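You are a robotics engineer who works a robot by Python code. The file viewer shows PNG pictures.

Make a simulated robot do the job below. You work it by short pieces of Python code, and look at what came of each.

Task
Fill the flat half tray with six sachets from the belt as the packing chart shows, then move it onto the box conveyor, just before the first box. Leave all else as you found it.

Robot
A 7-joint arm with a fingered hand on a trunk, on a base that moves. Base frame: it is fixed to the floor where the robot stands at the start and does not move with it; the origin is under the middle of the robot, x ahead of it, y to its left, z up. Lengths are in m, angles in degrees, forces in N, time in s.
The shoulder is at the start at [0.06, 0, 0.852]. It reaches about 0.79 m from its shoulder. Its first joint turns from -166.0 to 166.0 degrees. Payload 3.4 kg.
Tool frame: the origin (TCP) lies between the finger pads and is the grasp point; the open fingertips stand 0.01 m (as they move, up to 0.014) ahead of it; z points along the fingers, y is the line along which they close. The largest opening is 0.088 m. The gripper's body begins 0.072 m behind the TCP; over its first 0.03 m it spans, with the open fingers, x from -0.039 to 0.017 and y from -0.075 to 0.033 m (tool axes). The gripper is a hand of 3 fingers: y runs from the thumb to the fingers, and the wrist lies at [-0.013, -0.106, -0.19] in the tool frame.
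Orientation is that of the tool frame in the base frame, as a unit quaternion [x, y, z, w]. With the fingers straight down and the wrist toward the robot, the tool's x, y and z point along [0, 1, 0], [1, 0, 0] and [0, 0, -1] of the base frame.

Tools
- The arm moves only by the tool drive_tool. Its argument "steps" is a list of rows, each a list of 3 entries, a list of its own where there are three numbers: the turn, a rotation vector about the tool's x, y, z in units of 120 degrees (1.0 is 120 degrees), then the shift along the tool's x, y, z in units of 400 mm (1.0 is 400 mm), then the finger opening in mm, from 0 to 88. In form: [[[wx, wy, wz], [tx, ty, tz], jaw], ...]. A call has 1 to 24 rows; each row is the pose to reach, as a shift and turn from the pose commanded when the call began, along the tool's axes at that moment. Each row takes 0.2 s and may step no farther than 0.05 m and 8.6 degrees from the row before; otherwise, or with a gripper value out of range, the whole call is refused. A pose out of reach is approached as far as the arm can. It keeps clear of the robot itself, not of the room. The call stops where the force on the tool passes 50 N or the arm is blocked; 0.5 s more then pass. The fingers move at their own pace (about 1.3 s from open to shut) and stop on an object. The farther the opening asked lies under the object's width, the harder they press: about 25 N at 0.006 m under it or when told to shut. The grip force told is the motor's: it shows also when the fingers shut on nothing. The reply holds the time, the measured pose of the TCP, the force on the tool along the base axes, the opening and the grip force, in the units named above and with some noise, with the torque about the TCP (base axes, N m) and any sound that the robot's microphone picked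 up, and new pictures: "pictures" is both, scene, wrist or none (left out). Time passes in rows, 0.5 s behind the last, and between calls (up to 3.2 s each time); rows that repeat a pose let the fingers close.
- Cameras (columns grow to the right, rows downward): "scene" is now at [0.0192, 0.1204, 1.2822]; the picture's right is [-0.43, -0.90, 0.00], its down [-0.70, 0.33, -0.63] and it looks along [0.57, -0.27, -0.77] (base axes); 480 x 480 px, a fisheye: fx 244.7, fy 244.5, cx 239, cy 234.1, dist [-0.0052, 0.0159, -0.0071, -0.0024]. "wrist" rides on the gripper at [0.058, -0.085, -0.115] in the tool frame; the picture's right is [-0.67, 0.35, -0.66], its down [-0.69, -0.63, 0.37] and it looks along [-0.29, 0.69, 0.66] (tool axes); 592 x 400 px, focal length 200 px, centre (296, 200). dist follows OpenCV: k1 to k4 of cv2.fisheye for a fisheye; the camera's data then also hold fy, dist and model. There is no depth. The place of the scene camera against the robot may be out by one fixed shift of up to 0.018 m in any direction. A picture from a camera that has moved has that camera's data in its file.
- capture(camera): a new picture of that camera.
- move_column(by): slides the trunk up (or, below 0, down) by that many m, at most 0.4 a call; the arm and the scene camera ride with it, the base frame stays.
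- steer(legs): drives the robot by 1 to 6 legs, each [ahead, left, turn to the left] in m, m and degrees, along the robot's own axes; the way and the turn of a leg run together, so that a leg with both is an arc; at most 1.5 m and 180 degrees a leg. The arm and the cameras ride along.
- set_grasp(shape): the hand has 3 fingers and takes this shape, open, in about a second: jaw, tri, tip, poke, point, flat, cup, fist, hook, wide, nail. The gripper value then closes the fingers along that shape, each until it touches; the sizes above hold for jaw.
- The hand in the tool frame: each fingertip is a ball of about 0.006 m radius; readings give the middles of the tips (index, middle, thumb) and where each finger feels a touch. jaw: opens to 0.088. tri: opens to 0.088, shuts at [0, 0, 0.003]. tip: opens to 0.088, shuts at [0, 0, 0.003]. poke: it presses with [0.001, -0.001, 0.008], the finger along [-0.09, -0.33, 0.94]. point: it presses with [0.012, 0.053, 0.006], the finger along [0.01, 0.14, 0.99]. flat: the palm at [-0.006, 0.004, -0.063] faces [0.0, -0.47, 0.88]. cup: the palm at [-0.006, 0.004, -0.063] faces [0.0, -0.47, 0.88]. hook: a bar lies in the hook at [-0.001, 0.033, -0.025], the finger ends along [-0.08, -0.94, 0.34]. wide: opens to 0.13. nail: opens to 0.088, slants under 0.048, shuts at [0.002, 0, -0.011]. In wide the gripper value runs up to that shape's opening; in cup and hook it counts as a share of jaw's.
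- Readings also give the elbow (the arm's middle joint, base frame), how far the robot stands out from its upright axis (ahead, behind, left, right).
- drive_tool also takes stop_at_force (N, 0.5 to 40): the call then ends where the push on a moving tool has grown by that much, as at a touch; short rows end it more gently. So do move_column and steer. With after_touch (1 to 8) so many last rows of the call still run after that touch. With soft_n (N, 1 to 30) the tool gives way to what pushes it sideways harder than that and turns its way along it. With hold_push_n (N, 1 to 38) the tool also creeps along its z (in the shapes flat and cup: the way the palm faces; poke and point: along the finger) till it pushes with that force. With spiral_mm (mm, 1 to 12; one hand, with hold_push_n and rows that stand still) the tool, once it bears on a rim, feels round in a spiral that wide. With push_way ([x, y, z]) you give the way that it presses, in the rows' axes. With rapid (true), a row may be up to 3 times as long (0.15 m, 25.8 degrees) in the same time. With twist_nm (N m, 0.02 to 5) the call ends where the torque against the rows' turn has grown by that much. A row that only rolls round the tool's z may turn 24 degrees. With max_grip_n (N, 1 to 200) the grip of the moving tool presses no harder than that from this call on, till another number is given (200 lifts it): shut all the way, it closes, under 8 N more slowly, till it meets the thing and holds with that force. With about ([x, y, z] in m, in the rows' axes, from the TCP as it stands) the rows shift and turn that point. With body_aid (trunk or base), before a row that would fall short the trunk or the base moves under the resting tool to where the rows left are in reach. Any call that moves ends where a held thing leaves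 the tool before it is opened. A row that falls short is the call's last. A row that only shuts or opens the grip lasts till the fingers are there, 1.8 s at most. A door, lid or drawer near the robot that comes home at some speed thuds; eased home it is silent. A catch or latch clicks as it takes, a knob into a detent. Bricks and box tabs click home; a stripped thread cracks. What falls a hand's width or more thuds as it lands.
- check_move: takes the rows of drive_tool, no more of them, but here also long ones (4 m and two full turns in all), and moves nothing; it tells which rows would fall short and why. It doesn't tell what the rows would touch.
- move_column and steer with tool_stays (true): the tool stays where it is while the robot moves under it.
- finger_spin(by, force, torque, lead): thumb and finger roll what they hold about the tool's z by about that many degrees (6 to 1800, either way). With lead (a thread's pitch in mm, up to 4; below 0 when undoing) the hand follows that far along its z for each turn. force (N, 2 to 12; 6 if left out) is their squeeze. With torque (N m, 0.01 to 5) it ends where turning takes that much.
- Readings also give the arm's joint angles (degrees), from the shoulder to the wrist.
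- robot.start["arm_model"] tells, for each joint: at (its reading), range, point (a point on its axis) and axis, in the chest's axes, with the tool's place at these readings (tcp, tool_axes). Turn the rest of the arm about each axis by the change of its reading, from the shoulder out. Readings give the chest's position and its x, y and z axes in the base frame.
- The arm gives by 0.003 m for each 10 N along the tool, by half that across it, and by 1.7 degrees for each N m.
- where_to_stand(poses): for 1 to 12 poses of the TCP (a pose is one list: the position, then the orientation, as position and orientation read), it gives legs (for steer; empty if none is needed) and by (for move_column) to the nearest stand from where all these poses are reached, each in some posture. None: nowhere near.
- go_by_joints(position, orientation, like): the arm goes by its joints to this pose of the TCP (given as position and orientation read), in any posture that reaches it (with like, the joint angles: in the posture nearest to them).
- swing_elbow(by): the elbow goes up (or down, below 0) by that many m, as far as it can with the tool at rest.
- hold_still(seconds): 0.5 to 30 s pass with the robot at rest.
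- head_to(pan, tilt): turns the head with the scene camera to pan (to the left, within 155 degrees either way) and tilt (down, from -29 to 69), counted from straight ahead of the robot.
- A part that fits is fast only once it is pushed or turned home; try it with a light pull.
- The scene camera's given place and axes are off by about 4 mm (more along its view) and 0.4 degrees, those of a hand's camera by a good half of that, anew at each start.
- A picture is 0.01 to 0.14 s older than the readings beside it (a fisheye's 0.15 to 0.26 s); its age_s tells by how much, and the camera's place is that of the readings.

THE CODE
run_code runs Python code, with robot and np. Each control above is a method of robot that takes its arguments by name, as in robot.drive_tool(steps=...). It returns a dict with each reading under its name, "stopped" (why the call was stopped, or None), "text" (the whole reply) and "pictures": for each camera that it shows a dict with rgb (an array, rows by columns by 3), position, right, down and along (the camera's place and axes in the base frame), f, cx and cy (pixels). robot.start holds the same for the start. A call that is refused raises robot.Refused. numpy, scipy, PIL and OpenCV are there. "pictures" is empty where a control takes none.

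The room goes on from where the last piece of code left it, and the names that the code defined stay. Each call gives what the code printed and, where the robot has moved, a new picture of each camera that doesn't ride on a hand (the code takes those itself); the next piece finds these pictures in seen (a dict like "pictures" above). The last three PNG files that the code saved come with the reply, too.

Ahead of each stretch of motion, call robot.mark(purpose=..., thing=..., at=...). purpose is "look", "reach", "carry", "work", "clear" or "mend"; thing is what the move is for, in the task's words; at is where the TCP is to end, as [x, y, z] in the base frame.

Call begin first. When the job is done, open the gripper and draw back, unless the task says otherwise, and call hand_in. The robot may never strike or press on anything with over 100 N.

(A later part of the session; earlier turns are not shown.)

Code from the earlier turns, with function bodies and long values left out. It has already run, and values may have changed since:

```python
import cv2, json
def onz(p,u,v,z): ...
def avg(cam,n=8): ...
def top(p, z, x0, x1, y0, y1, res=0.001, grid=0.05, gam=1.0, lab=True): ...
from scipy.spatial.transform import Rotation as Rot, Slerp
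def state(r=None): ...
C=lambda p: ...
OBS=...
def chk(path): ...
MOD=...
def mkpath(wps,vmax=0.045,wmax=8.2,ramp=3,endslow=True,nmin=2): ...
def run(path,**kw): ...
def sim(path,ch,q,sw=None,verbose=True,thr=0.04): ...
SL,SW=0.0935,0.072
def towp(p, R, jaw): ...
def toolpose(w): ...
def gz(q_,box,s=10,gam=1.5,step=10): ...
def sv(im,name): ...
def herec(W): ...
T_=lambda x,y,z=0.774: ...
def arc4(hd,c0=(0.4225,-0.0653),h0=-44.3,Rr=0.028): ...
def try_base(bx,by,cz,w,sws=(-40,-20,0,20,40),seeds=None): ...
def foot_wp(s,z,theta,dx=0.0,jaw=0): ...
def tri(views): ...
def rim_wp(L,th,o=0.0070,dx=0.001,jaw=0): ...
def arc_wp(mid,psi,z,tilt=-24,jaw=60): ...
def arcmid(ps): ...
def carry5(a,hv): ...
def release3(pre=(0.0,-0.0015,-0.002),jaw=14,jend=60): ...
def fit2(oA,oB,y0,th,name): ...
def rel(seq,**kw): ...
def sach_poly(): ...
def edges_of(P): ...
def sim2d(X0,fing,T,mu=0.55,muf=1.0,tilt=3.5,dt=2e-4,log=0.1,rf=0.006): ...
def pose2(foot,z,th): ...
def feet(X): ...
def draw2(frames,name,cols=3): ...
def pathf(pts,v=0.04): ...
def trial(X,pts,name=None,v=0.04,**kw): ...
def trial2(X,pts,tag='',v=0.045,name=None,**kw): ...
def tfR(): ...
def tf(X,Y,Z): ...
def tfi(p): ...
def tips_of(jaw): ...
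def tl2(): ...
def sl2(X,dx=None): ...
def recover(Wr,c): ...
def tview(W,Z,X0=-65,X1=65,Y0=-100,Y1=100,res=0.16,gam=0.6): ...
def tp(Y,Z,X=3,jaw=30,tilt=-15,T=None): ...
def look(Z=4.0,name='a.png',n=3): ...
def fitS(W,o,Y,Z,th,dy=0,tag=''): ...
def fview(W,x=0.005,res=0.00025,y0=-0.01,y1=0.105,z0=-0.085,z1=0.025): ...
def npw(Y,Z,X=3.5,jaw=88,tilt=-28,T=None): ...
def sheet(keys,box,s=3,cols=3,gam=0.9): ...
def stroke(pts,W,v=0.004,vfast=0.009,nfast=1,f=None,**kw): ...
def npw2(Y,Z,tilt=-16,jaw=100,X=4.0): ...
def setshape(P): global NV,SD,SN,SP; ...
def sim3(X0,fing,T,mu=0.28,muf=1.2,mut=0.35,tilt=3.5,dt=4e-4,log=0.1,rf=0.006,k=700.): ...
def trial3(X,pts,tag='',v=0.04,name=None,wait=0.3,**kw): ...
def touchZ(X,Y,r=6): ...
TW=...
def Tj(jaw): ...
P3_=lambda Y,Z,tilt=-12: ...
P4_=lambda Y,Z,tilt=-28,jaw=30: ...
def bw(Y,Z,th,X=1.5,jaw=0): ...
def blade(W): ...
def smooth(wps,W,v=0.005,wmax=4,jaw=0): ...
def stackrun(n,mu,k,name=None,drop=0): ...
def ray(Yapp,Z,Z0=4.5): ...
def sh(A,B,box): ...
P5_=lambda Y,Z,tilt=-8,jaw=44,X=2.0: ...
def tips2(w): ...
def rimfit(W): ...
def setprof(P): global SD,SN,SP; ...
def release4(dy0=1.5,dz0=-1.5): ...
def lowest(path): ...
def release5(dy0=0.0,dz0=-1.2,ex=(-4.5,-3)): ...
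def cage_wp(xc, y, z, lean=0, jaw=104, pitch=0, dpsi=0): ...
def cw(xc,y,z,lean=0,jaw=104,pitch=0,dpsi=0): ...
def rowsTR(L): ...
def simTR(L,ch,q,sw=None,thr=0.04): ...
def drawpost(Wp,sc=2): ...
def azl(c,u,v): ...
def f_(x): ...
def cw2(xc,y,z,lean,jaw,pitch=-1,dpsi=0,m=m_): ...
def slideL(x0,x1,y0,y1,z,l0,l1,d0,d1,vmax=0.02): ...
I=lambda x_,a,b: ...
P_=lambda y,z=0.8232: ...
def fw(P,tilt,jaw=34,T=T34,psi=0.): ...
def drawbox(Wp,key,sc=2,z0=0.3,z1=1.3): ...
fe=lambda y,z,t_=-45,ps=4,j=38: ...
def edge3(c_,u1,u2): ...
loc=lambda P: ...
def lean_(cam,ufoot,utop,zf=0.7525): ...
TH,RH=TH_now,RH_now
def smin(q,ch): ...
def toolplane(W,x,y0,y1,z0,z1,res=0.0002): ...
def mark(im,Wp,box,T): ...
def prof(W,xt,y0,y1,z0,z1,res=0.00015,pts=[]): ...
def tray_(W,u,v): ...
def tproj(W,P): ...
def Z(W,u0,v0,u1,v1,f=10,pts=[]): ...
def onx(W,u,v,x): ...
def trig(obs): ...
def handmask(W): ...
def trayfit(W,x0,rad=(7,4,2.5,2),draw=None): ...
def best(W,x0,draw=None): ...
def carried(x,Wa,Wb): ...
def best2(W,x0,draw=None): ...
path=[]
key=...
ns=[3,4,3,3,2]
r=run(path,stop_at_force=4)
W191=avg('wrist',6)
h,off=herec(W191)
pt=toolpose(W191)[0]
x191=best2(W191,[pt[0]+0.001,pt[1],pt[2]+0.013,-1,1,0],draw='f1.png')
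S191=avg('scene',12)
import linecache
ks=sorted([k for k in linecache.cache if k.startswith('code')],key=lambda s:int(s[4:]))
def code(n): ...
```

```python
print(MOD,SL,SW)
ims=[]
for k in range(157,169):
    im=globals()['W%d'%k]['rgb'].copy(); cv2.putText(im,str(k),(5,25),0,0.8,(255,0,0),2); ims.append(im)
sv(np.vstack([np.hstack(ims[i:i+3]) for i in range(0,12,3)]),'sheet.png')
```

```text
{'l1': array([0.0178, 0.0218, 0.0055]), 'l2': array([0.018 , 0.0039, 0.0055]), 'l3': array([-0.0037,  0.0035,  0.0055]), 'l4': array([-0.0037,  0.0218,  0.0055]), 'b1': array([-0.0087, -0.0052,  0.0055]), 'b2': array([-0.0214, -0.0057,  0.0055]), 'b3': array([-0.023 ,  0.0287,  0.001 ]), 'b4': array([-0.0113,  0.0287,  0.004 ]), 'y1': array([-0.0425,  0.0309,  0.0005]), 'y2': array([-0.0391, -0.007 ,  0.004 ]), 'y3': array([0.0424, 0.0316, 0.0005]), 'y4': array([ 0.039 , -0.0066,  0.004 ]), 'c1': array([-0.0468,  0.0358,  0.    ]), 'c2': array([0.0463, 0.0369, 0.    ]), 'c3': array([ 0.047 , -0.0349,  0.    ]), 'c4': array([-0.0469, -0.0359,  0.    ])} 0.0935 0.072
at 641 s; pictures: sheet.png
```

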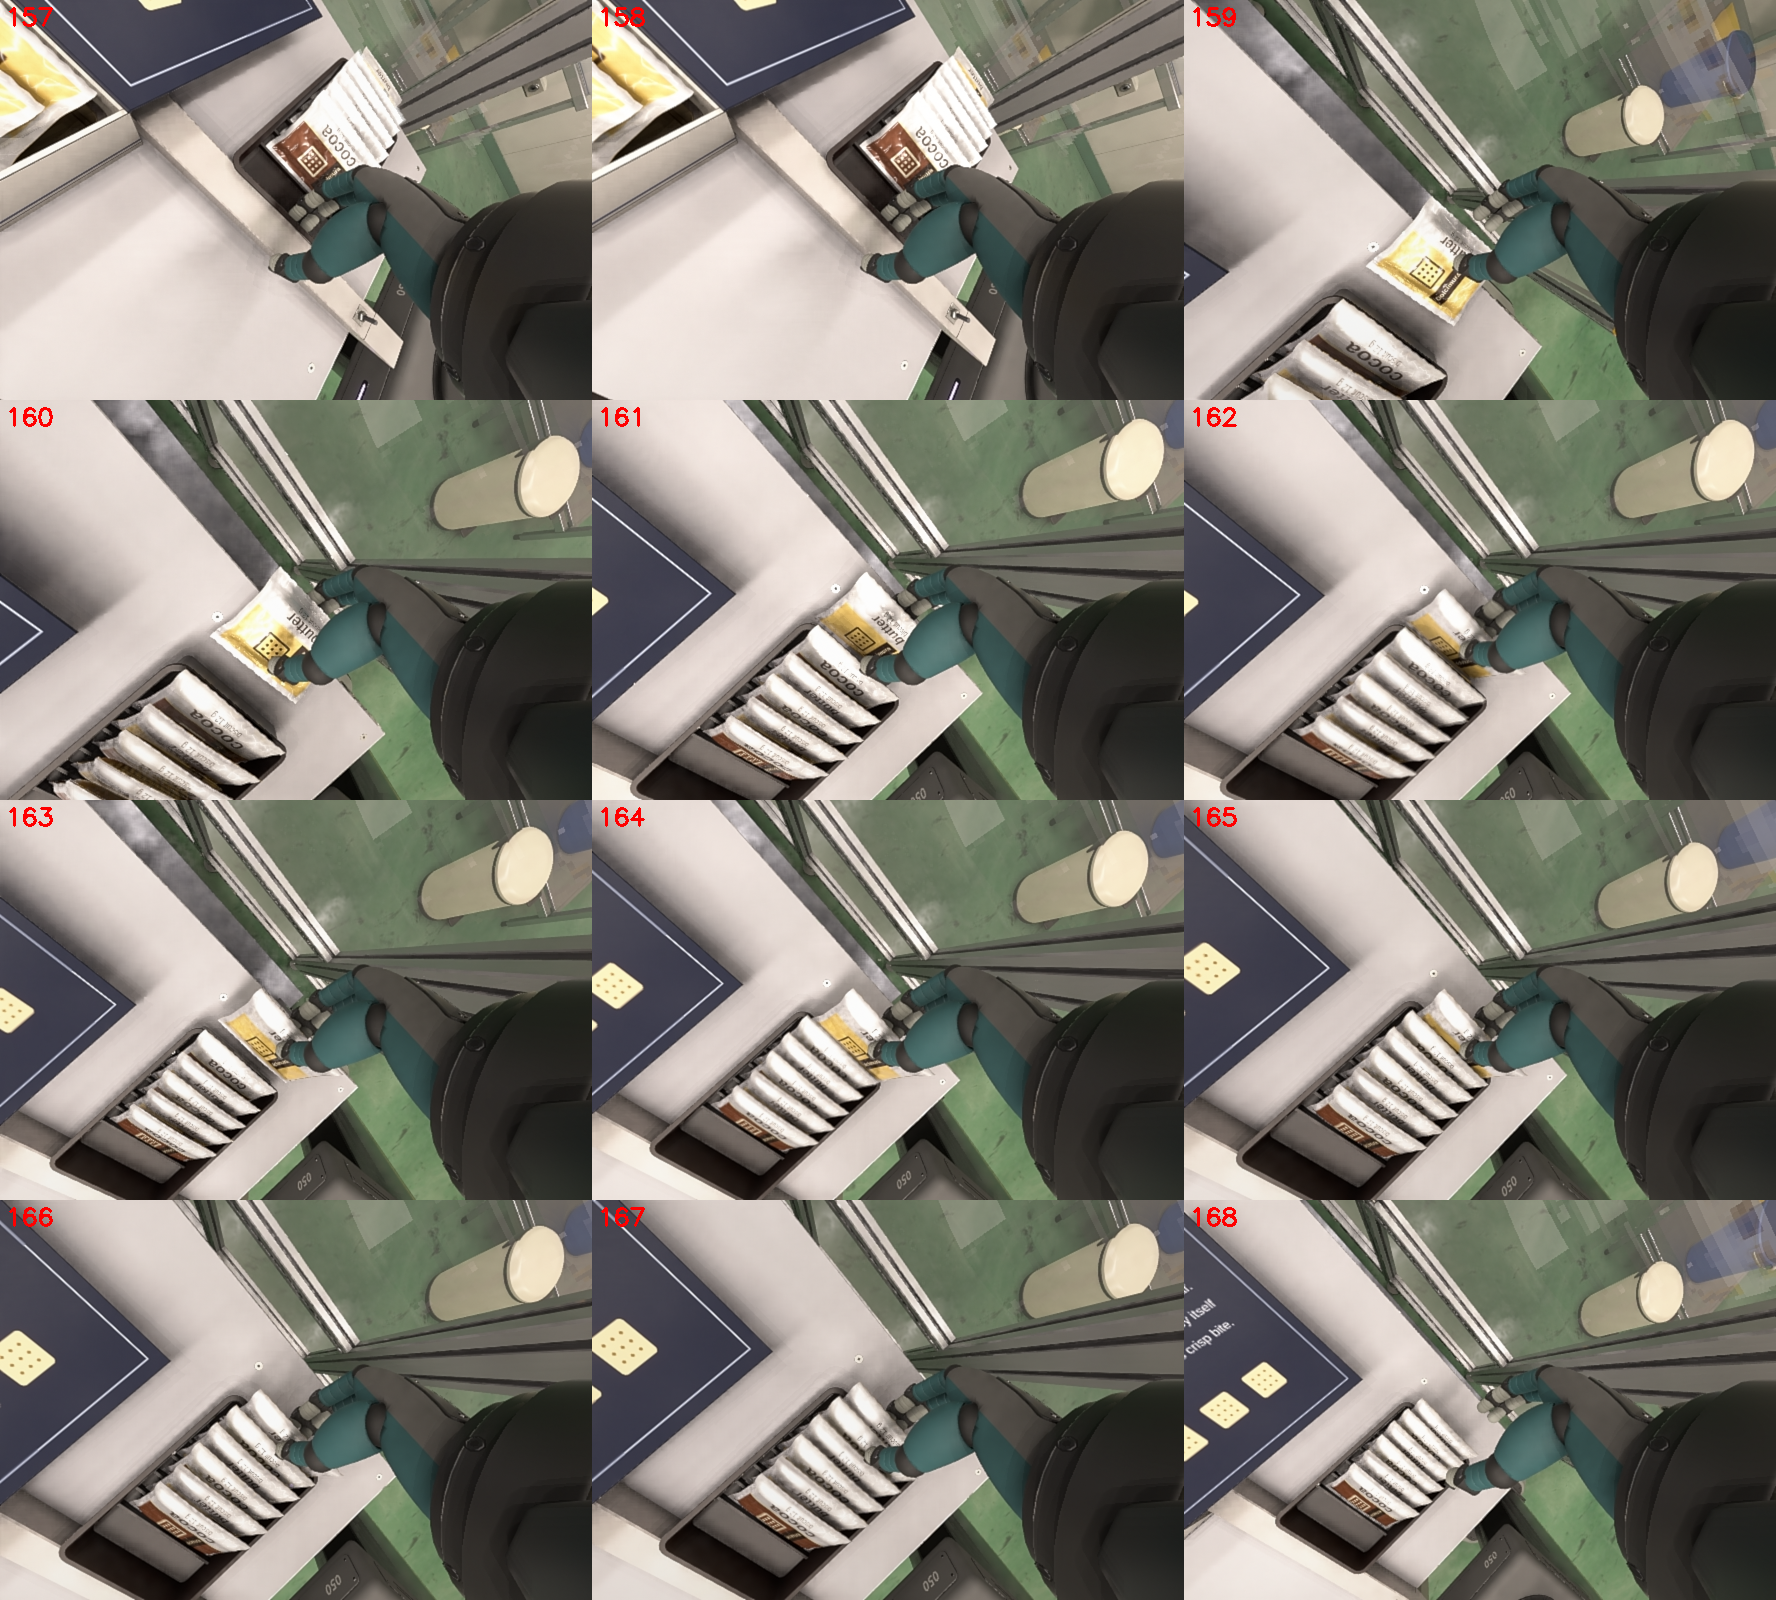

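```python
print(OBS); print(TW); print(TH,Rot.from_matrix(RH).as_euler('xyz',degrees=True))
```

```text
{'post': (array([0.044, 0.415, 0.   ]), array([0.083, 0.457, 2.   ])), 'postbox': ([0.045, 0.37, 1.15], [0.1, 0.41, 1.27]), 'sensor': ([0.098, 0.43, 0.7], [0.135, 0.465, 0.85]), 'cover': ([0.69, 0.43, 0.83], [0.98, 0.75, 0.87]), 'coverblock': ([0.62, 0.63, 0.6], [0.9, 0.8, 0.96]), 'belt': ([-0.08, 0.455, 0.7], [2, 0.617, 0.811]), 'guide': ([0.045, 0.592, 0.79], [0.35, 0.6, 0.84]), 'table': ([0.402, -0.134, 0.742], [2, 0.46, 0.7505]), 'rail': ([0.358, 0.1145, 0.7], [2, 0.142, 0.775]), 'bolt': ([0.42, 0.115, 0.7], [0.44, 0.133, 0.794]), 'box': ([0.651, -0.06, 0.7], [0.92, 0.35, 0.8]), 'fpost': (array([ 0.39, -0.36,  0.  ]), array([ 0.485, -0.26 ,  2.   ])), 'fence': ([0.05, -0.36, 0], [2, -0.29, 2]), 'curtain': ([0.05, -0.31, 0.6], [0.13, -0.25, 1.6]), 'lug': ([0.245, 0.293, 0.68], [0.28, 0.32, 0.77]), 'sideguide': ([0.36, 0.345, 0.7], [2, 0.355, 0.769]), 'lug2': ([0.625, 0.3, 0.7], [0.655, 0.325, 0.772]), 'rail_far': ([-0.08, 0.593, 0.7], [2, 0.617, 0.815]), 'tray': (array([ 0.494, -0.068,  0.7  ]), array([0.609, 0.117, 0.778])), 'stack': (array([ 0.503, -0.083,  0.7  ]), array([0.6  , 0.075, 0.802]))}
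{88: array([[ 0.0055,  0.0488,  0.0026],
       [-0.0091,  0.0496,  0.0035],
       [-0.0003, -0.0503,  0.0006]]), 100: array([[ 0.0044,  0.0551, -0.0021],
       [-0.0092,  0.0559, -0.0001],
       [ 0.0001, -0.0557, -0.0025]]), 130: array([[ 0.0057,  0.0713, -0.0132],
       [-0.0082,  0.0709, -0.0115],
       [ 0.0005, -0.0698, -0.0135]]), 30: array([[ 0.0053,  0.0217,  0.0031],
       [-0.0083,  0.021 ,  0.0028],
       [ 0.    , -0.0215,  0.0031]]), 60: array([[ 0.0055,  0.0352,  0.0027],
       [-0.009 ,  0.0361,  0.0033],
       [ 0.    , -0.0373,  0.0017]])}
[-0.001  -0.0016  0.0198] [90.0512  0.7502  2.2341]
at 641 s; pictures: none, as the robot has not moved
```

```python
p,R,ch,q=state()
path=[[0.5612,0.3233,p[2]-0.0013,90.8,2.8,0,0],[0.5612,0.3233,p[2]-0.0026,91.3,1.2,0,0],[0.5612,0.3233,p[2]-0.0036,91.5,0,0,0],[0.5612,0.3233,p[2]-0.0040,91.5,-0.5,0,0]]
r=run(path,max_grip_n=4)
print(r['fingertips'],r.get('touch'))
W192=avg('wrist',5)
h,off=herec(W192); print(h,off)
x192=best2(W192,carried(x191,W191,W192)*[1,1,1,1,0,1],draw='f1.png')
```

```text
t 642.9 pos [0.5612, 0.3225, 0.7648] q [-0.012, 1.0, 0.008, 0.001] F [-0.4, 0.9, -0.5] w 0.0 gf 4.2 stopped None
   joints [0.4, 56.2, 28.5, 61.6, 16.0, 57.4, -84.9] elbow [0.2994, 0.0934, 1.0414] chest [0.0086, 0.0814, 0.9232] base [0.0087, 0.0798, 0.1]
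   >> touch: [[0.0042, 0.0011, 0.0026], [-0.0093, -0.001, 0.0038], [-0.0004, -0.0018, 0.0027]]
   >> joints allow a turn about the tool's z of: [170.0, -20.0]
[[0.005, 0.0049, 0.0033], [-0.0094, 0.0034, 0.0043], [-0.0001, -0.0058, 0.0017]] [[0.0042, 0.0011, 0.0026], [-0.0093, -0.001, 0.0038], [-0.0004, -0.0018, 0.0027]]
[ 0.5612  0.3225  0.7648 91.5    -0.5     0.      0.    ] [-0.0014  0.0001 -0.0011]
rim pt [0.5647 0.3238 0.7773] yaw,pitch,roll [-3.9 -0.2 -0. ] n 168 med 0.2 | bottom +y end [0.5647 0.3237 0.7493] -y end [0.5528 0.1481 0.75  ]
at 643 s; pictures: scene, f1.png
```

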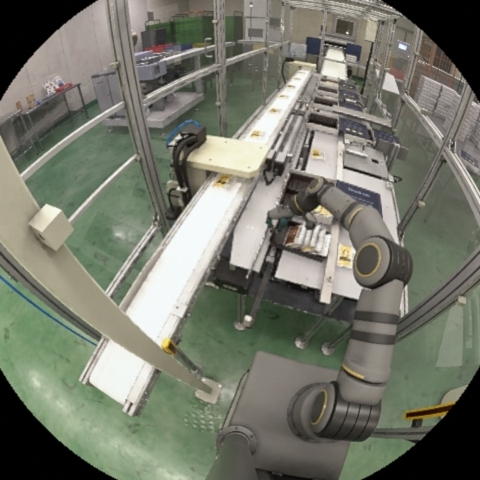

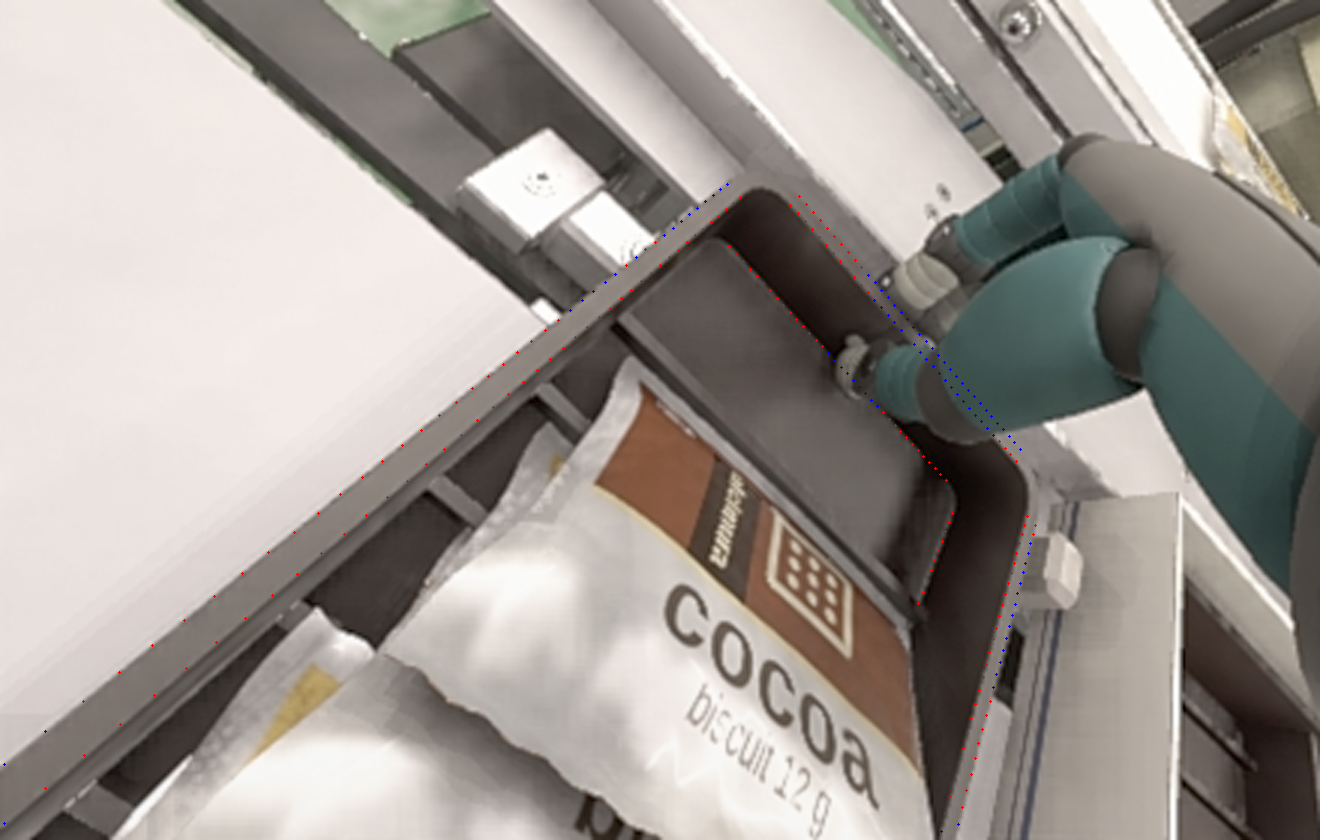

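```python
robot.mark(purpose='mend',thing='half tray, square against the side guide',at=[0.5615,0.358,0.779])
x=0.5615
path=[[x,0.3225,0.7650,91.5,-1.5,6,0],[x,0.3225,0.767,91.2,-3,10,0],[x,0.3228,0.7705,91,-5,15,0],[x,0.3245,0.775,90.5,-7,20,0],[x,0.3285,0.7785,90,-8,20,0]]
path+=[[x,y,0.779,90,-8,20,0] for y in (0.3325,0.335,0.3375,0.3405,0.344,0.3475,0.3505,0.353,0.355,0.3565,0.3578)]
r=run(path,stop_at_force=3)
print(r['fingertips'],r.get('touch'))
W193=avg('wrist',5)
h,off=herec(W193); print(h,off)
x193=best2(W193,[0.5635,0.346,0.778,-1,0,0],draw='f1.png')
S193=avg('scene',10)
sv(cv2.resize(S193['rgb'][195:295,255:385],None,fx=9,fy=9,interpolation=cv2.INTER_CUBIC),'s193.png')
```

```text
t 646.4 pos [0.5623, 0.3575, 0.7778] q [-0.003, 0.998, 0.068, 0.0] F [0.1, -0.6, -0.9] w 0.0189 gf 0.0 stopped None
   joints [0.8, 57.7, 32.3, 60.9, 20.0, 55.1, -85.6] elbow [0.3057, 0.0945, 1.038] chest [0.0086, 0.0813, 0.9232] base [0.0087, 0.0798, 0.1]
   >> touch: [-, -, [0.0003, -0.0124, 0.0033]]
   >> joints allow a turn about the tool's z of: [160.0, -20.0]
[[0.0052, 0.0147, 0.0037], [-0.0085, 0.0156, 0.0036], [0.0, -0.0178, 0.0042]] [None, None, [0.0003, -0.0124, 0.0033]]
[ 0.5623  0.3575  0.7778 90.     -8.     20.      0.    ] [-0.0012  0.0012 -0.0016]
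rim pt [0.5655 0.3475 0.7776] yaw,pitch,roll [-0.5  0.3 -0.6] n 153 med 0.2 | bottom +y end [0.5658 0.3476 0.7496] -y end [0.5644 0.1716 0.7486]
at 646 s; pictures: scene, f1.png, s193.png
```

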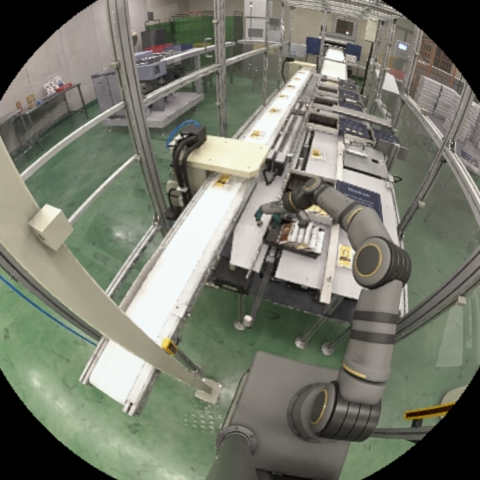

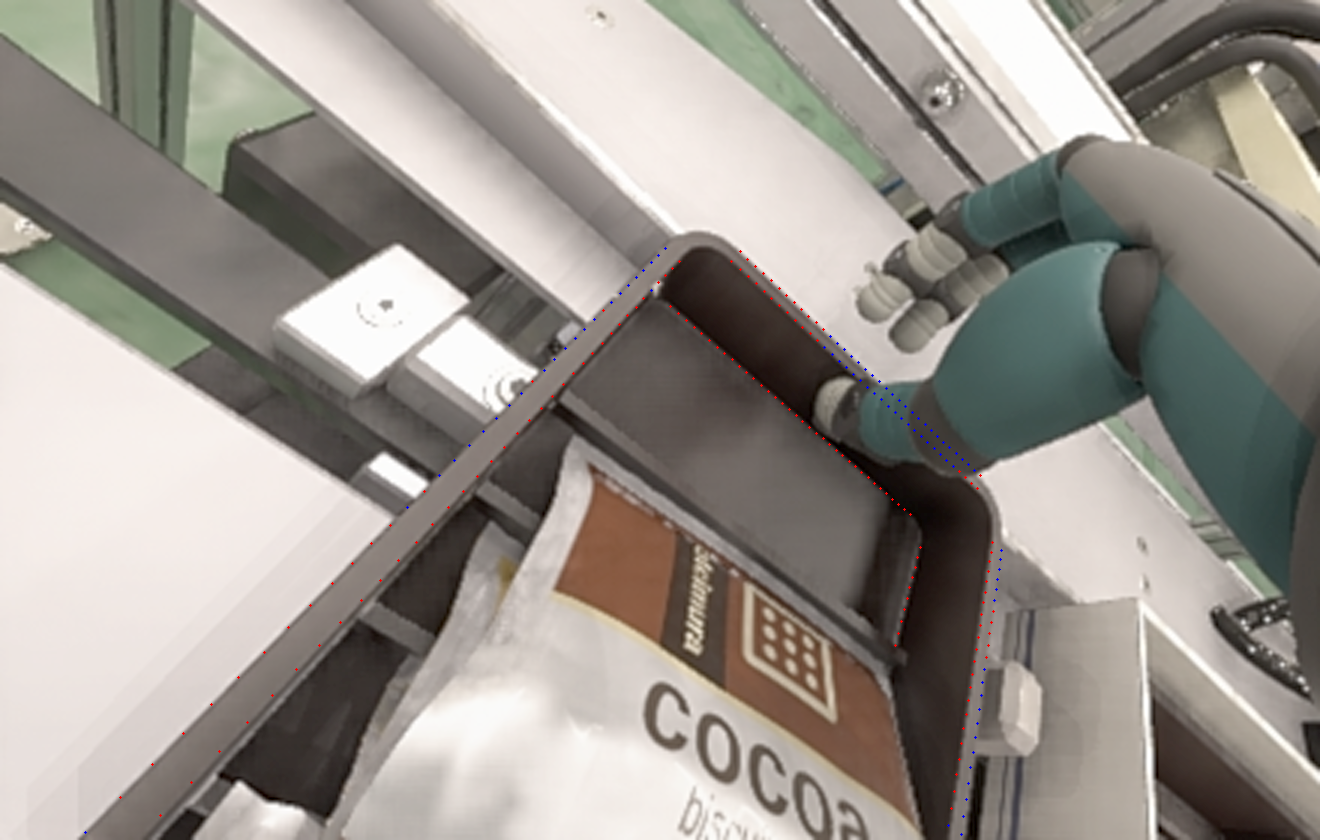

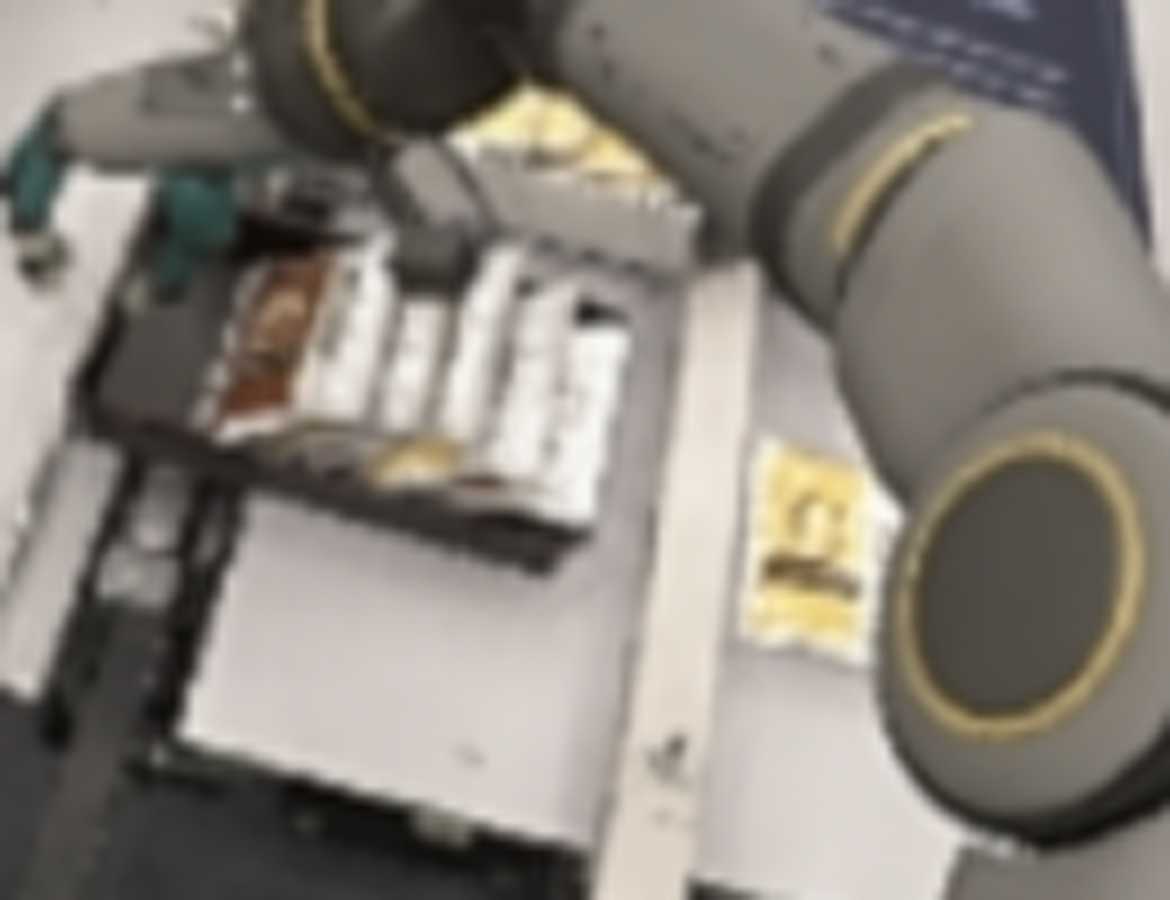

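```python
OBS['tray']=(np.array([0.507,0.167,0.7]),np.array([0.623,0.352,0.778])); OBS['stack']=(np.array([0.513,0.165,0.7]),np.array([0.615,0.30,0.806]))
sv(top(S193,0.756,0.44,0.66,-0.02,0.18,0.0003,0.02,1.3),'t1.png')
p,R,ch,q=state(); h=np.array(towp(p,R,20),float); print(h)
for zz,tl in ((0.845,0),(0.845,-10),(0.845,10)):
    wps=[h,h+[0,-0.003,0.004,0,0,0,0],[0.562,0.351,0.81,85,-6,22,0],[0.56,0.31,0.845,50,-2+tl/2,26,0],[0.56,0.225,zz,0,tl,34,0]]
    P1=mkpath(wps,vmax=0.03,wmax=8.2); q1=sim(P1,ch,q,thr=0.03); print('smin',smin(q1,ch))
    P2=mkpath([wps[-1],[0.55,0.14,0.84,-45,-8+tl/2,40,0],[0.545,0.085,0.81,-90,-15,40,0]],vmax=0.03,wmax=8.2); q2=sim(P2,ch,q1,thr=0.03)
P3=mkpath([[0.545,0.085,0.81,-90,-15,40,0],[0.545,0.085,0.77,-90,-15,40,0],[0.555,-0.11,0.77,-90,-25,40,0],[0.555,-0.15,0.75,-90,-45,40,0],[0.555,-0.12,0.82,-90,-45,0,0],[0.565,0.12,0.83,-90,-45,0,0],[0.565,0.165,0.79,-90,-45,0,0]],vmax=0.03); q3=sim(P3,ch,q2,thr=0.05)
```

```text
[ 0.5623  0.3575  0.7778 90.1722 -7.7958 20.      0.1722]
 rows 14 bad 0 qend [-38.  21. -23. 100.  -8.  26.  25.] qmin [-38.  21. -23.  61.  -8.  24. -86.] qmax [  1.  58.  32. 100.  22.  56.  25.] maxstep [ 7.  6.  8.  5.  6.  5. 13.] elbow [0.17 0.15 1.16]
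  near: {'table': (0.024, 'thumb'), 'sideguide': (0.008, 'thumb'), 'tray': (-0.003, 'thumb'), 'stack': (0.024, 'thumb')}
smin 0.23023680325402338
 rows 14 bad 0 qend [-37.  40. -43.  82.   5.  67.  89.] qmin [-48.  21. -44.  82. -13.  26.  25.] qmax [-37.  40. -23. 102.   5.  67.  89.] maxstep [3. 3. 4. 3. 3. 5. 8.] elbow [0.23 0.17 1.11]
  near: {'stack': (0.027, 'tip')}
 rows 14 bad 0 qend [-26.  18. -13. 103.   8.  21.  11.] qmin [-26.  18. -13.  61.   8.  20. -86.] qmax [  4.  58.  32. 103.  28.  56.  11.] maxstep [ 6.  6.  8.  6.  5.  5. 12.] elbow [0.18 0.12 1.16]
  near: {'table': (0.024, 'thumb'), 'sideguide': (0.007, 'thumb'), 'tray': (-0.003, 'thumb'), 'stack': (0.023, 'thumb')}
smin 0.19998872253284158
 rows 13 bad 0 qend [-37.  40. -43.  82.   4.  67.  89.] qmin [-44.  18. -43.  82.  -6.  21.  11.] qmax [-26.  40. -13. 104.   8.  67.  89.] maxstep [ 5.  4.  6.  4.  4.  5. 11.] elbow [0.23 0.17 1.11]
  near: {'stack': (0.025, 'tip')}
 rows 14 bad 0 qend [-46.  24. -28.  96. -20.  32.  35.] qmin [-46.  23. -28.  61. -20.  29. -86.] qmax [ 1. 58. 32. 96. 20. 56. 35.] maxstep [ 7.  6.  7.  5.  7.  4. 13.] elbow [0.17 0.17 1.15]
  near: {'table': (0.024, 'thumb'), 'sideguide': (0.008, 'thumb'), 'tray': (-0.003, 'thumb'), 'stack': (0.024, 'thumb')}
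smin 0.2535117207956638
 rows 14 bad 0 qend [-36.  40. -42.  82.   3.  67.  90.] qmin [-52.  24. -43.  82. -22.  32.  35.] qmax [-36.  40. -28. 100.   3.  67.  90.] maxstep [3. 3. 3. 3. 4. 4. 7.] elbow [0.23 0.17 1.11]
  near: {'stack': (0.026, 'thumb')}
 rows 25 bad 0 qend [-17.  40. -21.  77.  24.  66.  81.] qmin [-36.  38. -42.  44.   3.  58.  50.] qmax [ 21.  62. -21.  85.  28.  85.  91.] maxstep [10.  7.  4. 11.  6.  8.  6.] elbow [0.26 0.13 1.1 ]
  near: {'table': (-0.001, 'tip'), 'rail': (0.002, 'pip'), 'fpost': (0.022, 'wrist'), 'fence': (0.028, 'wrist'), 'tray': (0.002, 'tip'), 'stack': (-0.006, 'thumb')}
at 646 s; pictures: t1.png
```

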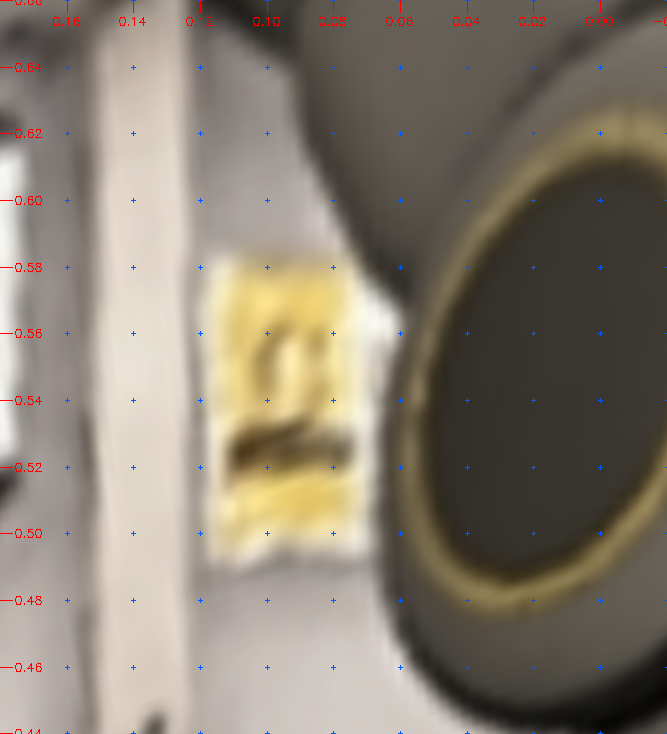

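```python
robot.mark(purpose='mend',thing='butter sachet (#1) lying on the table',at=[0.545,0.08,0.765])
wps=[h,h+[0,-0.003,0.004,0,0,0,0],[0.562,0.351,0.81,85,-6,22,0],[0.558,0.31,0.842,50,-2,26,0],[0.552,0.225,0.838,0,0,34,0]]
P1=mkpath(wps,vmax=0.03,wmax=8.2); q1=sim(P1,ch,q,thr=0.03); t_=chk(P1)['text']; assert 'every row' in t_
r=run(P1)
W194=avg('wrist',8)
sv(cv2.resize(W194['rgb'],None,fx=2,fy=2,interpolation=cv2.INTER_CUBIC),'w194.png')
print(herec(W194),C(W194)['position'])
sv(top(C(W194),0.755,0.47,0.65,0.02,0.37,0.00025,0.01,0.7),'t1.png')
```

```text
rows 14 bad 0 qend [-40.  20. -24. 103.  -9.  24.  27.] qmin [-40.  20. -24.  61.  -9.  23. -86.] qmax [  1.  58.  32. 103.  22.  56.  27.] maxstep [ 7.  6.  8.  6.  6.  5. 13.] elbow [0.17 0.15 1.16]
  near: {'table': (0.024, 'thumb'), 'sideguide': (0.008, 'thumb'), 'tray': (-0.003, 'thumb'), 'stack': (0.022, 'thumb')}
check: every row is in reach
fingertips at the last pose, as now bent (base frame): [[0.567, 0.23, 0.835], [0.568, 0.216, 0.835], [0.535, 0.225, 0.836]]
t 649.7 pos [0.5513, 0.2253, 0.8395] q [0.706, 0.708, -0.001, 0.001] F [0.3, 0.6, 0.1] w 0.0314 gf 0.2 stopped None
   joints [-38.9, 19.7, -22.4, 102.5, -10.8, 24.4, 28.2] elbow [0.1682, 0.1447, 1.1543] chest [0.0083, 0.0814, 0.9232] base [0.0087, 0.0798, 0.1]
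   >> joints allow a turn about the tool's z of: [110.0, -130.0]
(array([ 0.5513,  0.2253,  0.8395, -0.    ,  0.    , 34.    ,  0.    ]), array([ 0.0006,  0.0001, -0.0002])) [0.4619 0.2862 0.9569]
at 650 s; pictures: scene, w194.png, t1.png
```

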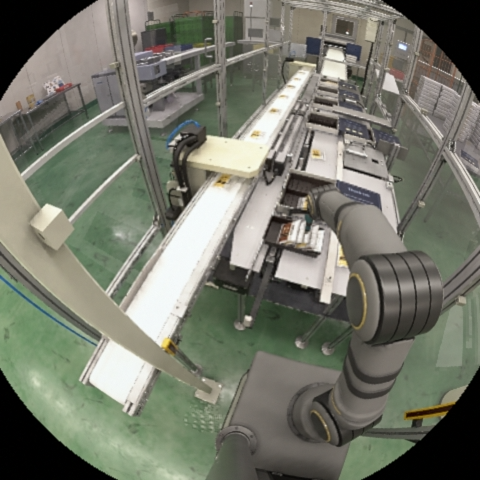

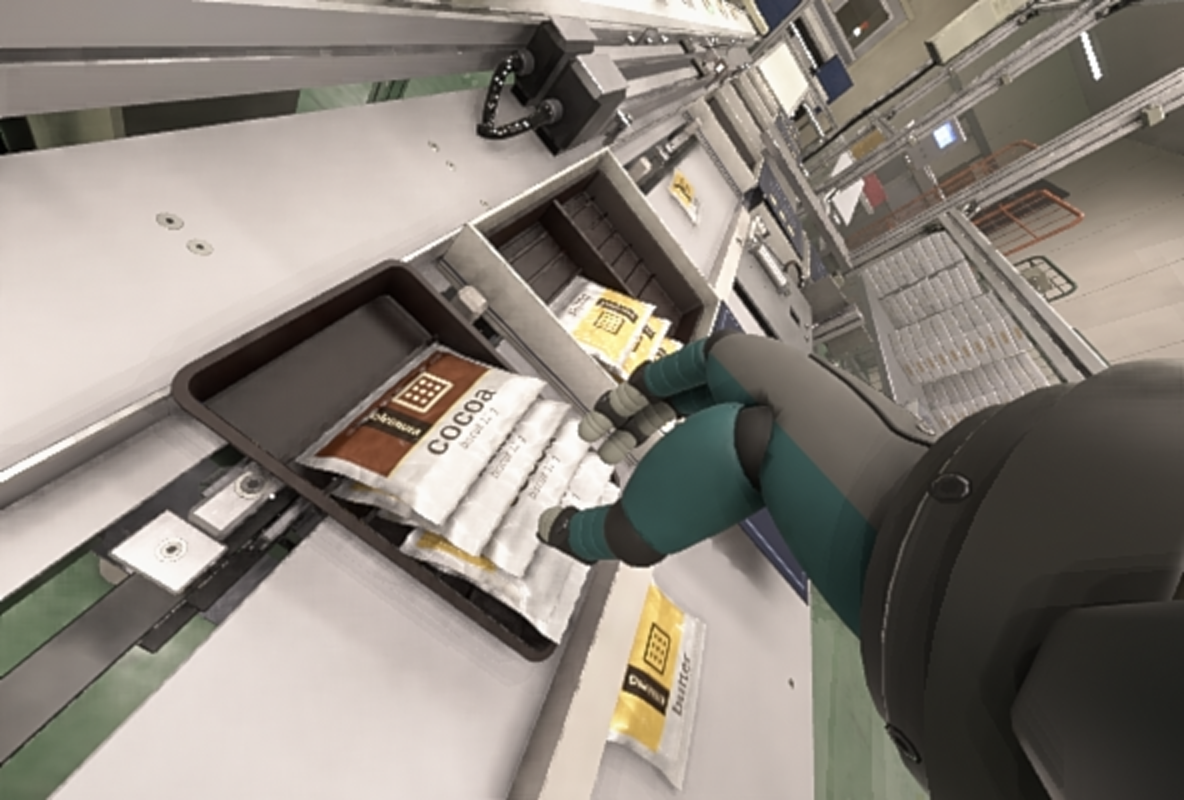

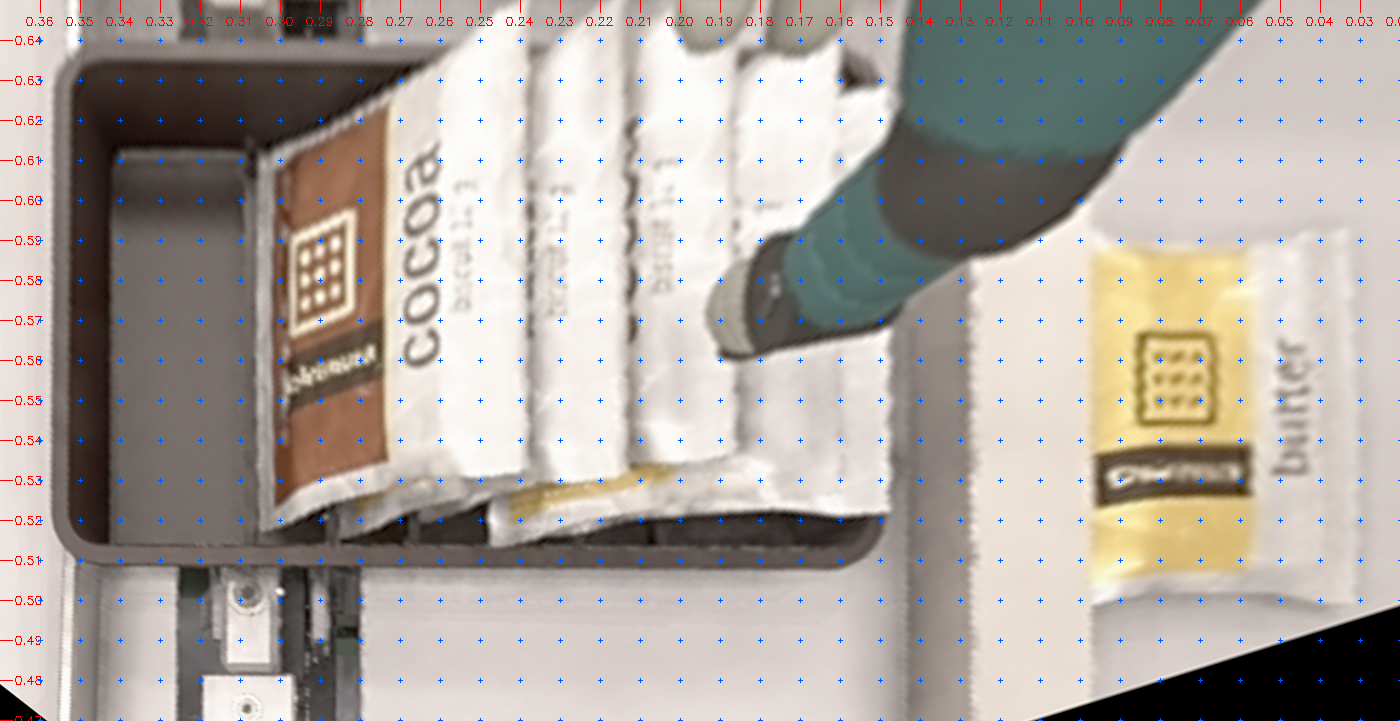

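```python
sv(gz(W194,(135,160,325,340),7,1.6),'a.png')
sv(gz(W194,(150,225,290,335),10,0.6),'b.png')
x194=best2(W194,x193)
```

```text
rim pt [0.5617 0.3453 0.7774] yaw,pitch,roll [-0.4  0.1 -0.5] n 257 med 0.11 | bottom +y end [0.5619 0.3453 0.7494] -y end [0.5607 0.1693 0.7492]
at 650 s; pictures: a.png, b.png
```

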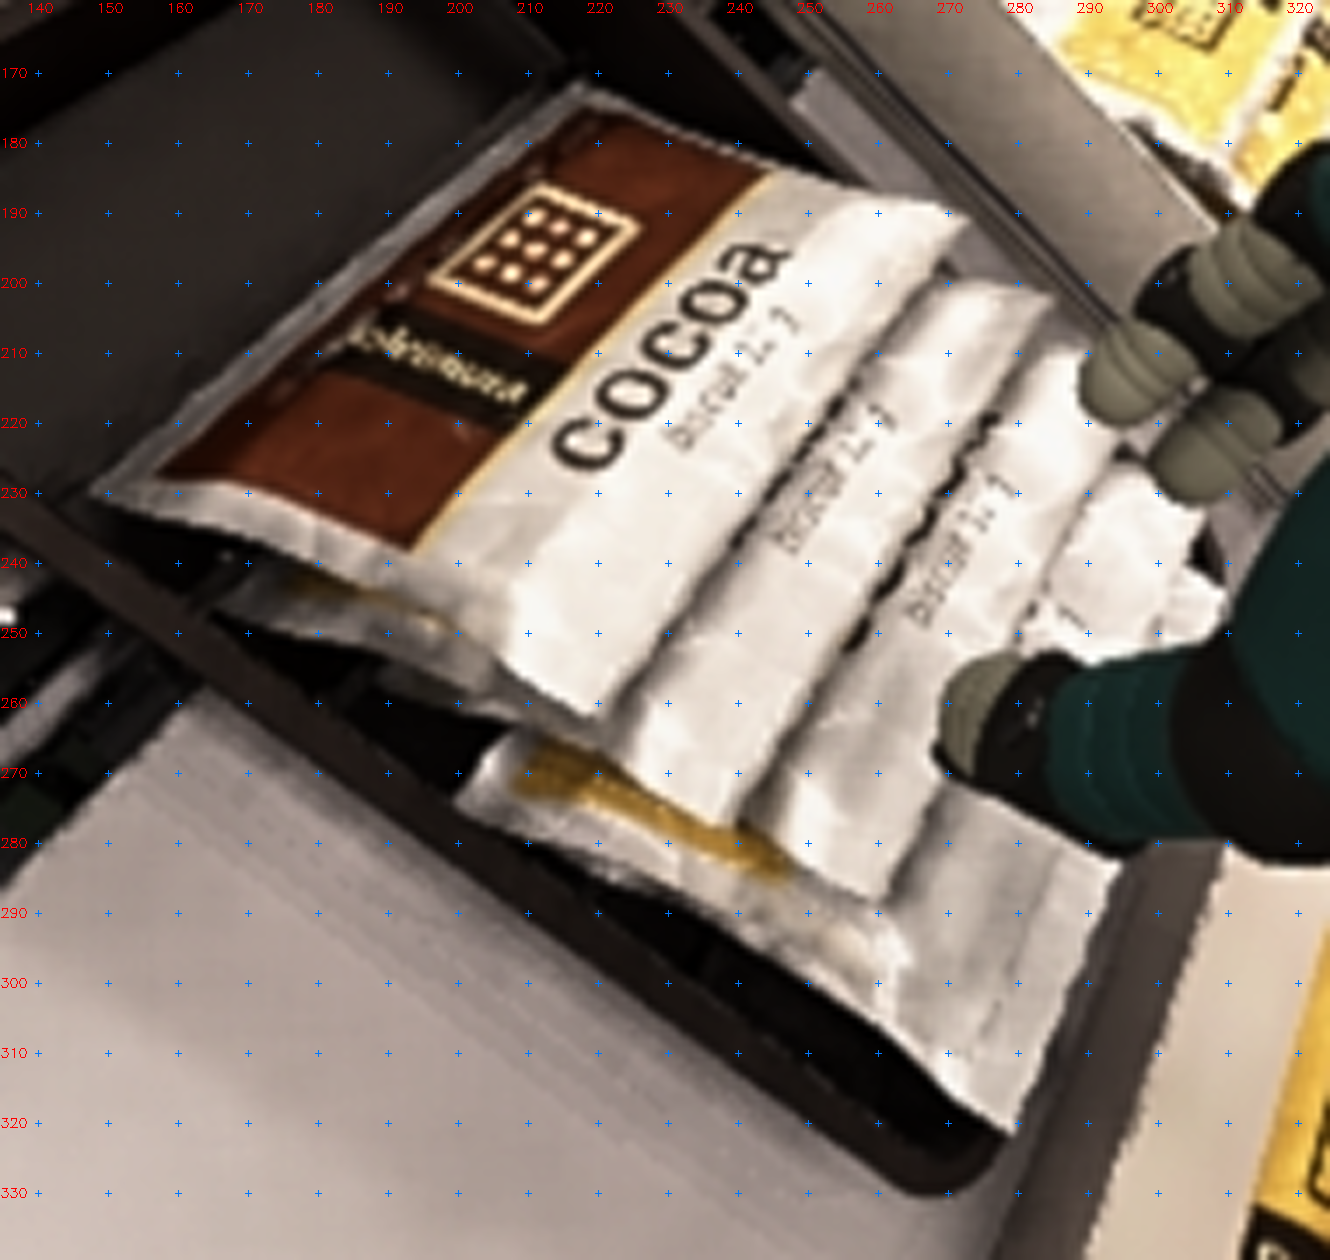

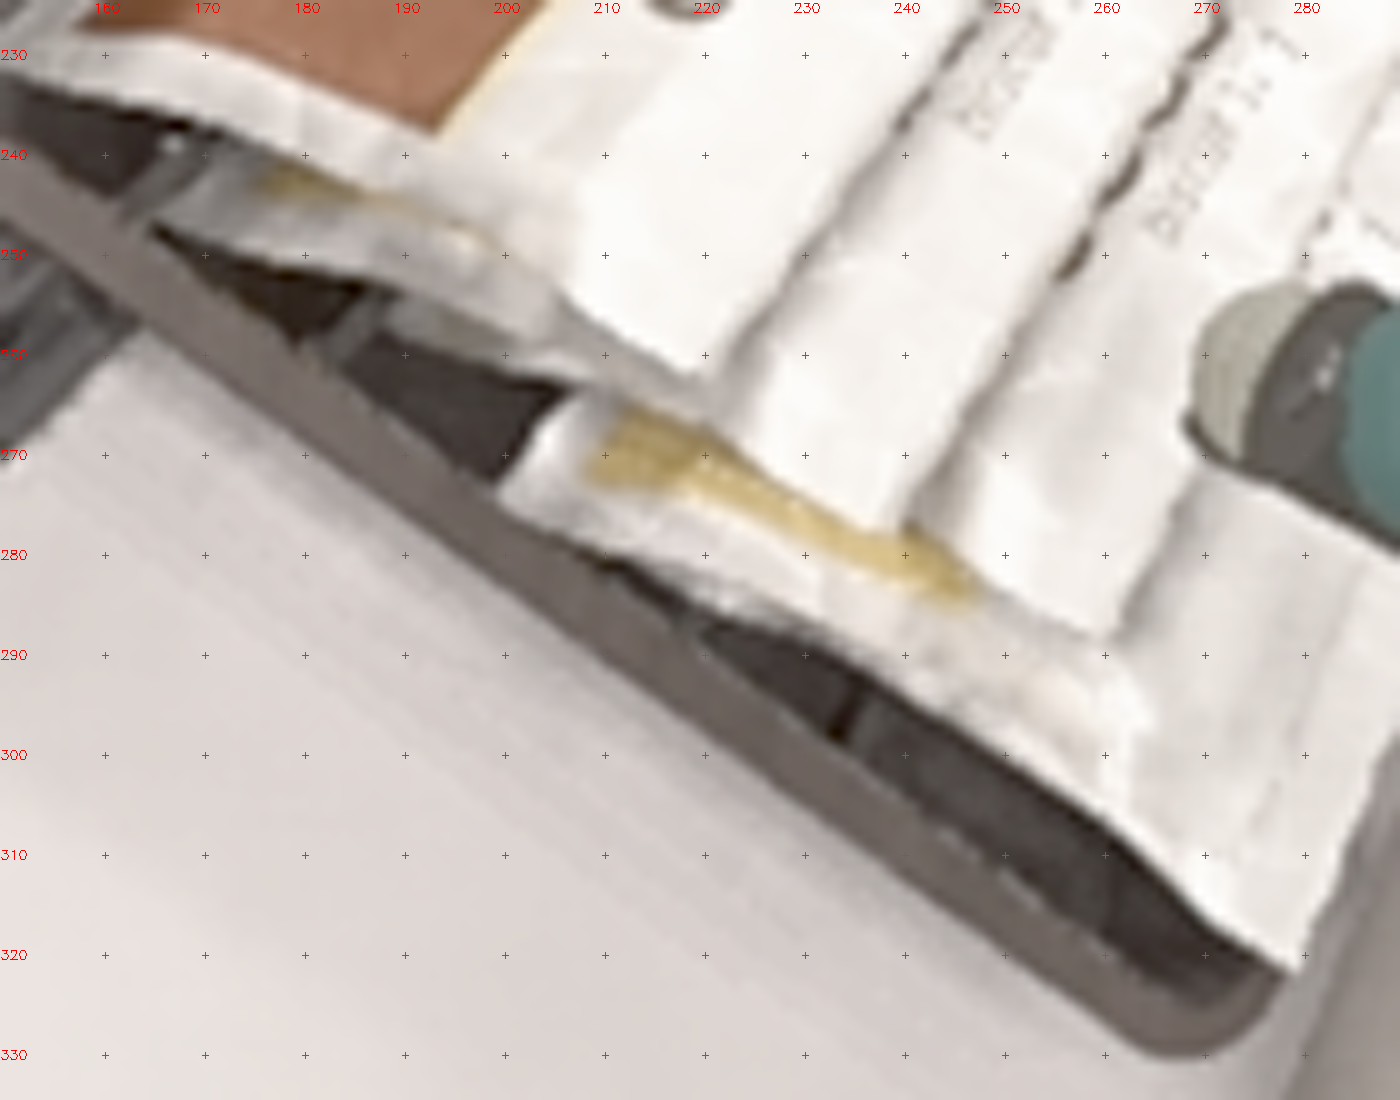

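```python
c_=C(W194)
print('ribs y',[round(x194[1]-0.0355-0.0204*k,4) for k in range(6)])
for nm,u1,u2 in (('6',(219.5,262),(272.5,190.5)),('5',(239,277.5),(285,202))):
    e=edge3(c_,u1,u2); print(nm,'top',e.round(4))
for nm,uf,ut in (('6',(147.5,229.5),(219.5,262)),('5',(163,246),(239,277.5)),('4',(187,255.5),(260.5,288.5)),('3',(199,273.5),(274,316))):
    for zf in (0.752,0.757,0.762,0.767):
        zs=np.arange(0.765,0.82,0.0002); f=onz(c_,*uf,zf); d=[abs(np.linalg.norm(onz(c_,*ut,z)-f)-0.0718) for z in zs]
        i=[k for k in range(1,len(zs)-1) if d[k]<=d[k-1] and d[k]<=d[k+1]]
        print(nm,'foot',f.round(4),[(onz(c_,*ut,zs[k]).round(4).tolist(),round(d[k],4)) for k in i])
for z in (0.778,0.781,0.784,0.787): print('2 top',onz(c_,279.5,322,z).round(4),'3 top',onz(c_,274,316,z).round(4),onz(c_,283,286,z).round(4))
sv(np.hstack([top(c_,z,0.49,0.63,0.15,0.27,0.0002,0.01,1.8) for z in (0.78,0.79)]),'a.png')
```

```text
ribs y [np.float64(0.3098), np.float64(0.2894), np.float64(0.269), np.float64(0.2486), np.float64(0.2282), np.float64(0.2078)]
6 top [0.5652 0.2486 0.7962]
5 top [0.5643 0.2294 0.7984]
6 foot [0.5185 0.3051 0.752 ] [([0.5182, 0.2487, 0.7964], np.float64(0.0))]
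6 foot [0.5171 0.3047 0.757 ] [([0.5155, 0.2505, 0.804], np.float64(0.0))]
6 foot [0.5158 0.3042 0.762 ] [([0.5129, 0.2522, 0.8114], np.float64(0.0))]
6 foot [0.5144 0.3037 0.767 ] [([0.5105, 0.2538, 0.8184], np.float64(0.0))]
5 foot [0.5154 0.2867 0.752 ] [([0.5281, 0.2178, 0.7676], np.float64(0.0)), ([0.5204, 0.2257, 0.7896], np.float64(0.0))]
5 foot [0.5141 0.2867 0.757 ] [([0.529, 0.2169, 0.7652], np.float64(0.0)), ([0.5166, 0.2297, 0.8006], np.float64(0.0))]
5 foot [0.5128 0.2866 0.762 ] [([0.5134, 0.233, 0.8098], np.float64(0.0))]
5 foot [0.5115 0.2866 0.767 ] [([0.5289, 0.217, 0.7654], np.float64(0.0)), ([0.5106, 0.2359, 0.8178], np.float64(0.0))]
4 foot [0.5208 0.2661 0.752 ] [([0.5256, 0.2012, 0.786], np.float64(0.0016))]
4 foot [0.5193 0.2666 0.757 ] [([0.5256, 0.2012, 0.786], np.float64(0.0)), ([0.5225, 0.2054, 0.7944], np.float64(0.0))]
4 foot [0.5179 0.2671 0.762 ] [([0.5278, 0.1984, 0.7802], np.float64(0.0)), ([0.5172, 0.2125, 0.8086], np.float64(0.0))]
4 foot [0.5165 0.2676 0.767 ] [([0.5282, 0.1979, 0.7792], np.float64(0.0)), ([0.5137, 0.2172, 0.818], np.float64(0.0))]
3 foot [0.5147 0.2473 0.752 ] [([0.5119, 0.1812, 0.7934], np.float64(0.0062))]
3 foot [0.5135 0.2482 0.757 ] [([0.5107, 0.1838, 0.7974], np.float64(0.0043))]
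3 foot [0.5122 0.2492 0.762 ] [([0.5094, 0.1864, 0.8014], np.float64(0.0024))]
3 foot [0.5109 0.2501 0.767 ] [([0.5082, 0.1889, 0.8054], np.float64(0.0005))]
2 top [0.5153 0.1631 0.778 ] 3 top [0.5166 0.1714 0.778 ] [0.5446 0.1755 0.778 ]
2 top [0.5144 0.1651 0.781 ] 3 top [0.5157 0.1733 0.781 ] [0.5432 0.1774 0.781 ]
2 top [0.5135 0.1672 0.784 ] 3 top [0.5147 0.1752 0.784 ] [0.5419 0.1793 0.784 ]
2 top [0.5126 0.1693 0.787 ] 3 top [0.5138 0.1771 0.787 ] [0.5405 0.1811 0.787 ]
at 650 s; pictures: a.png
```

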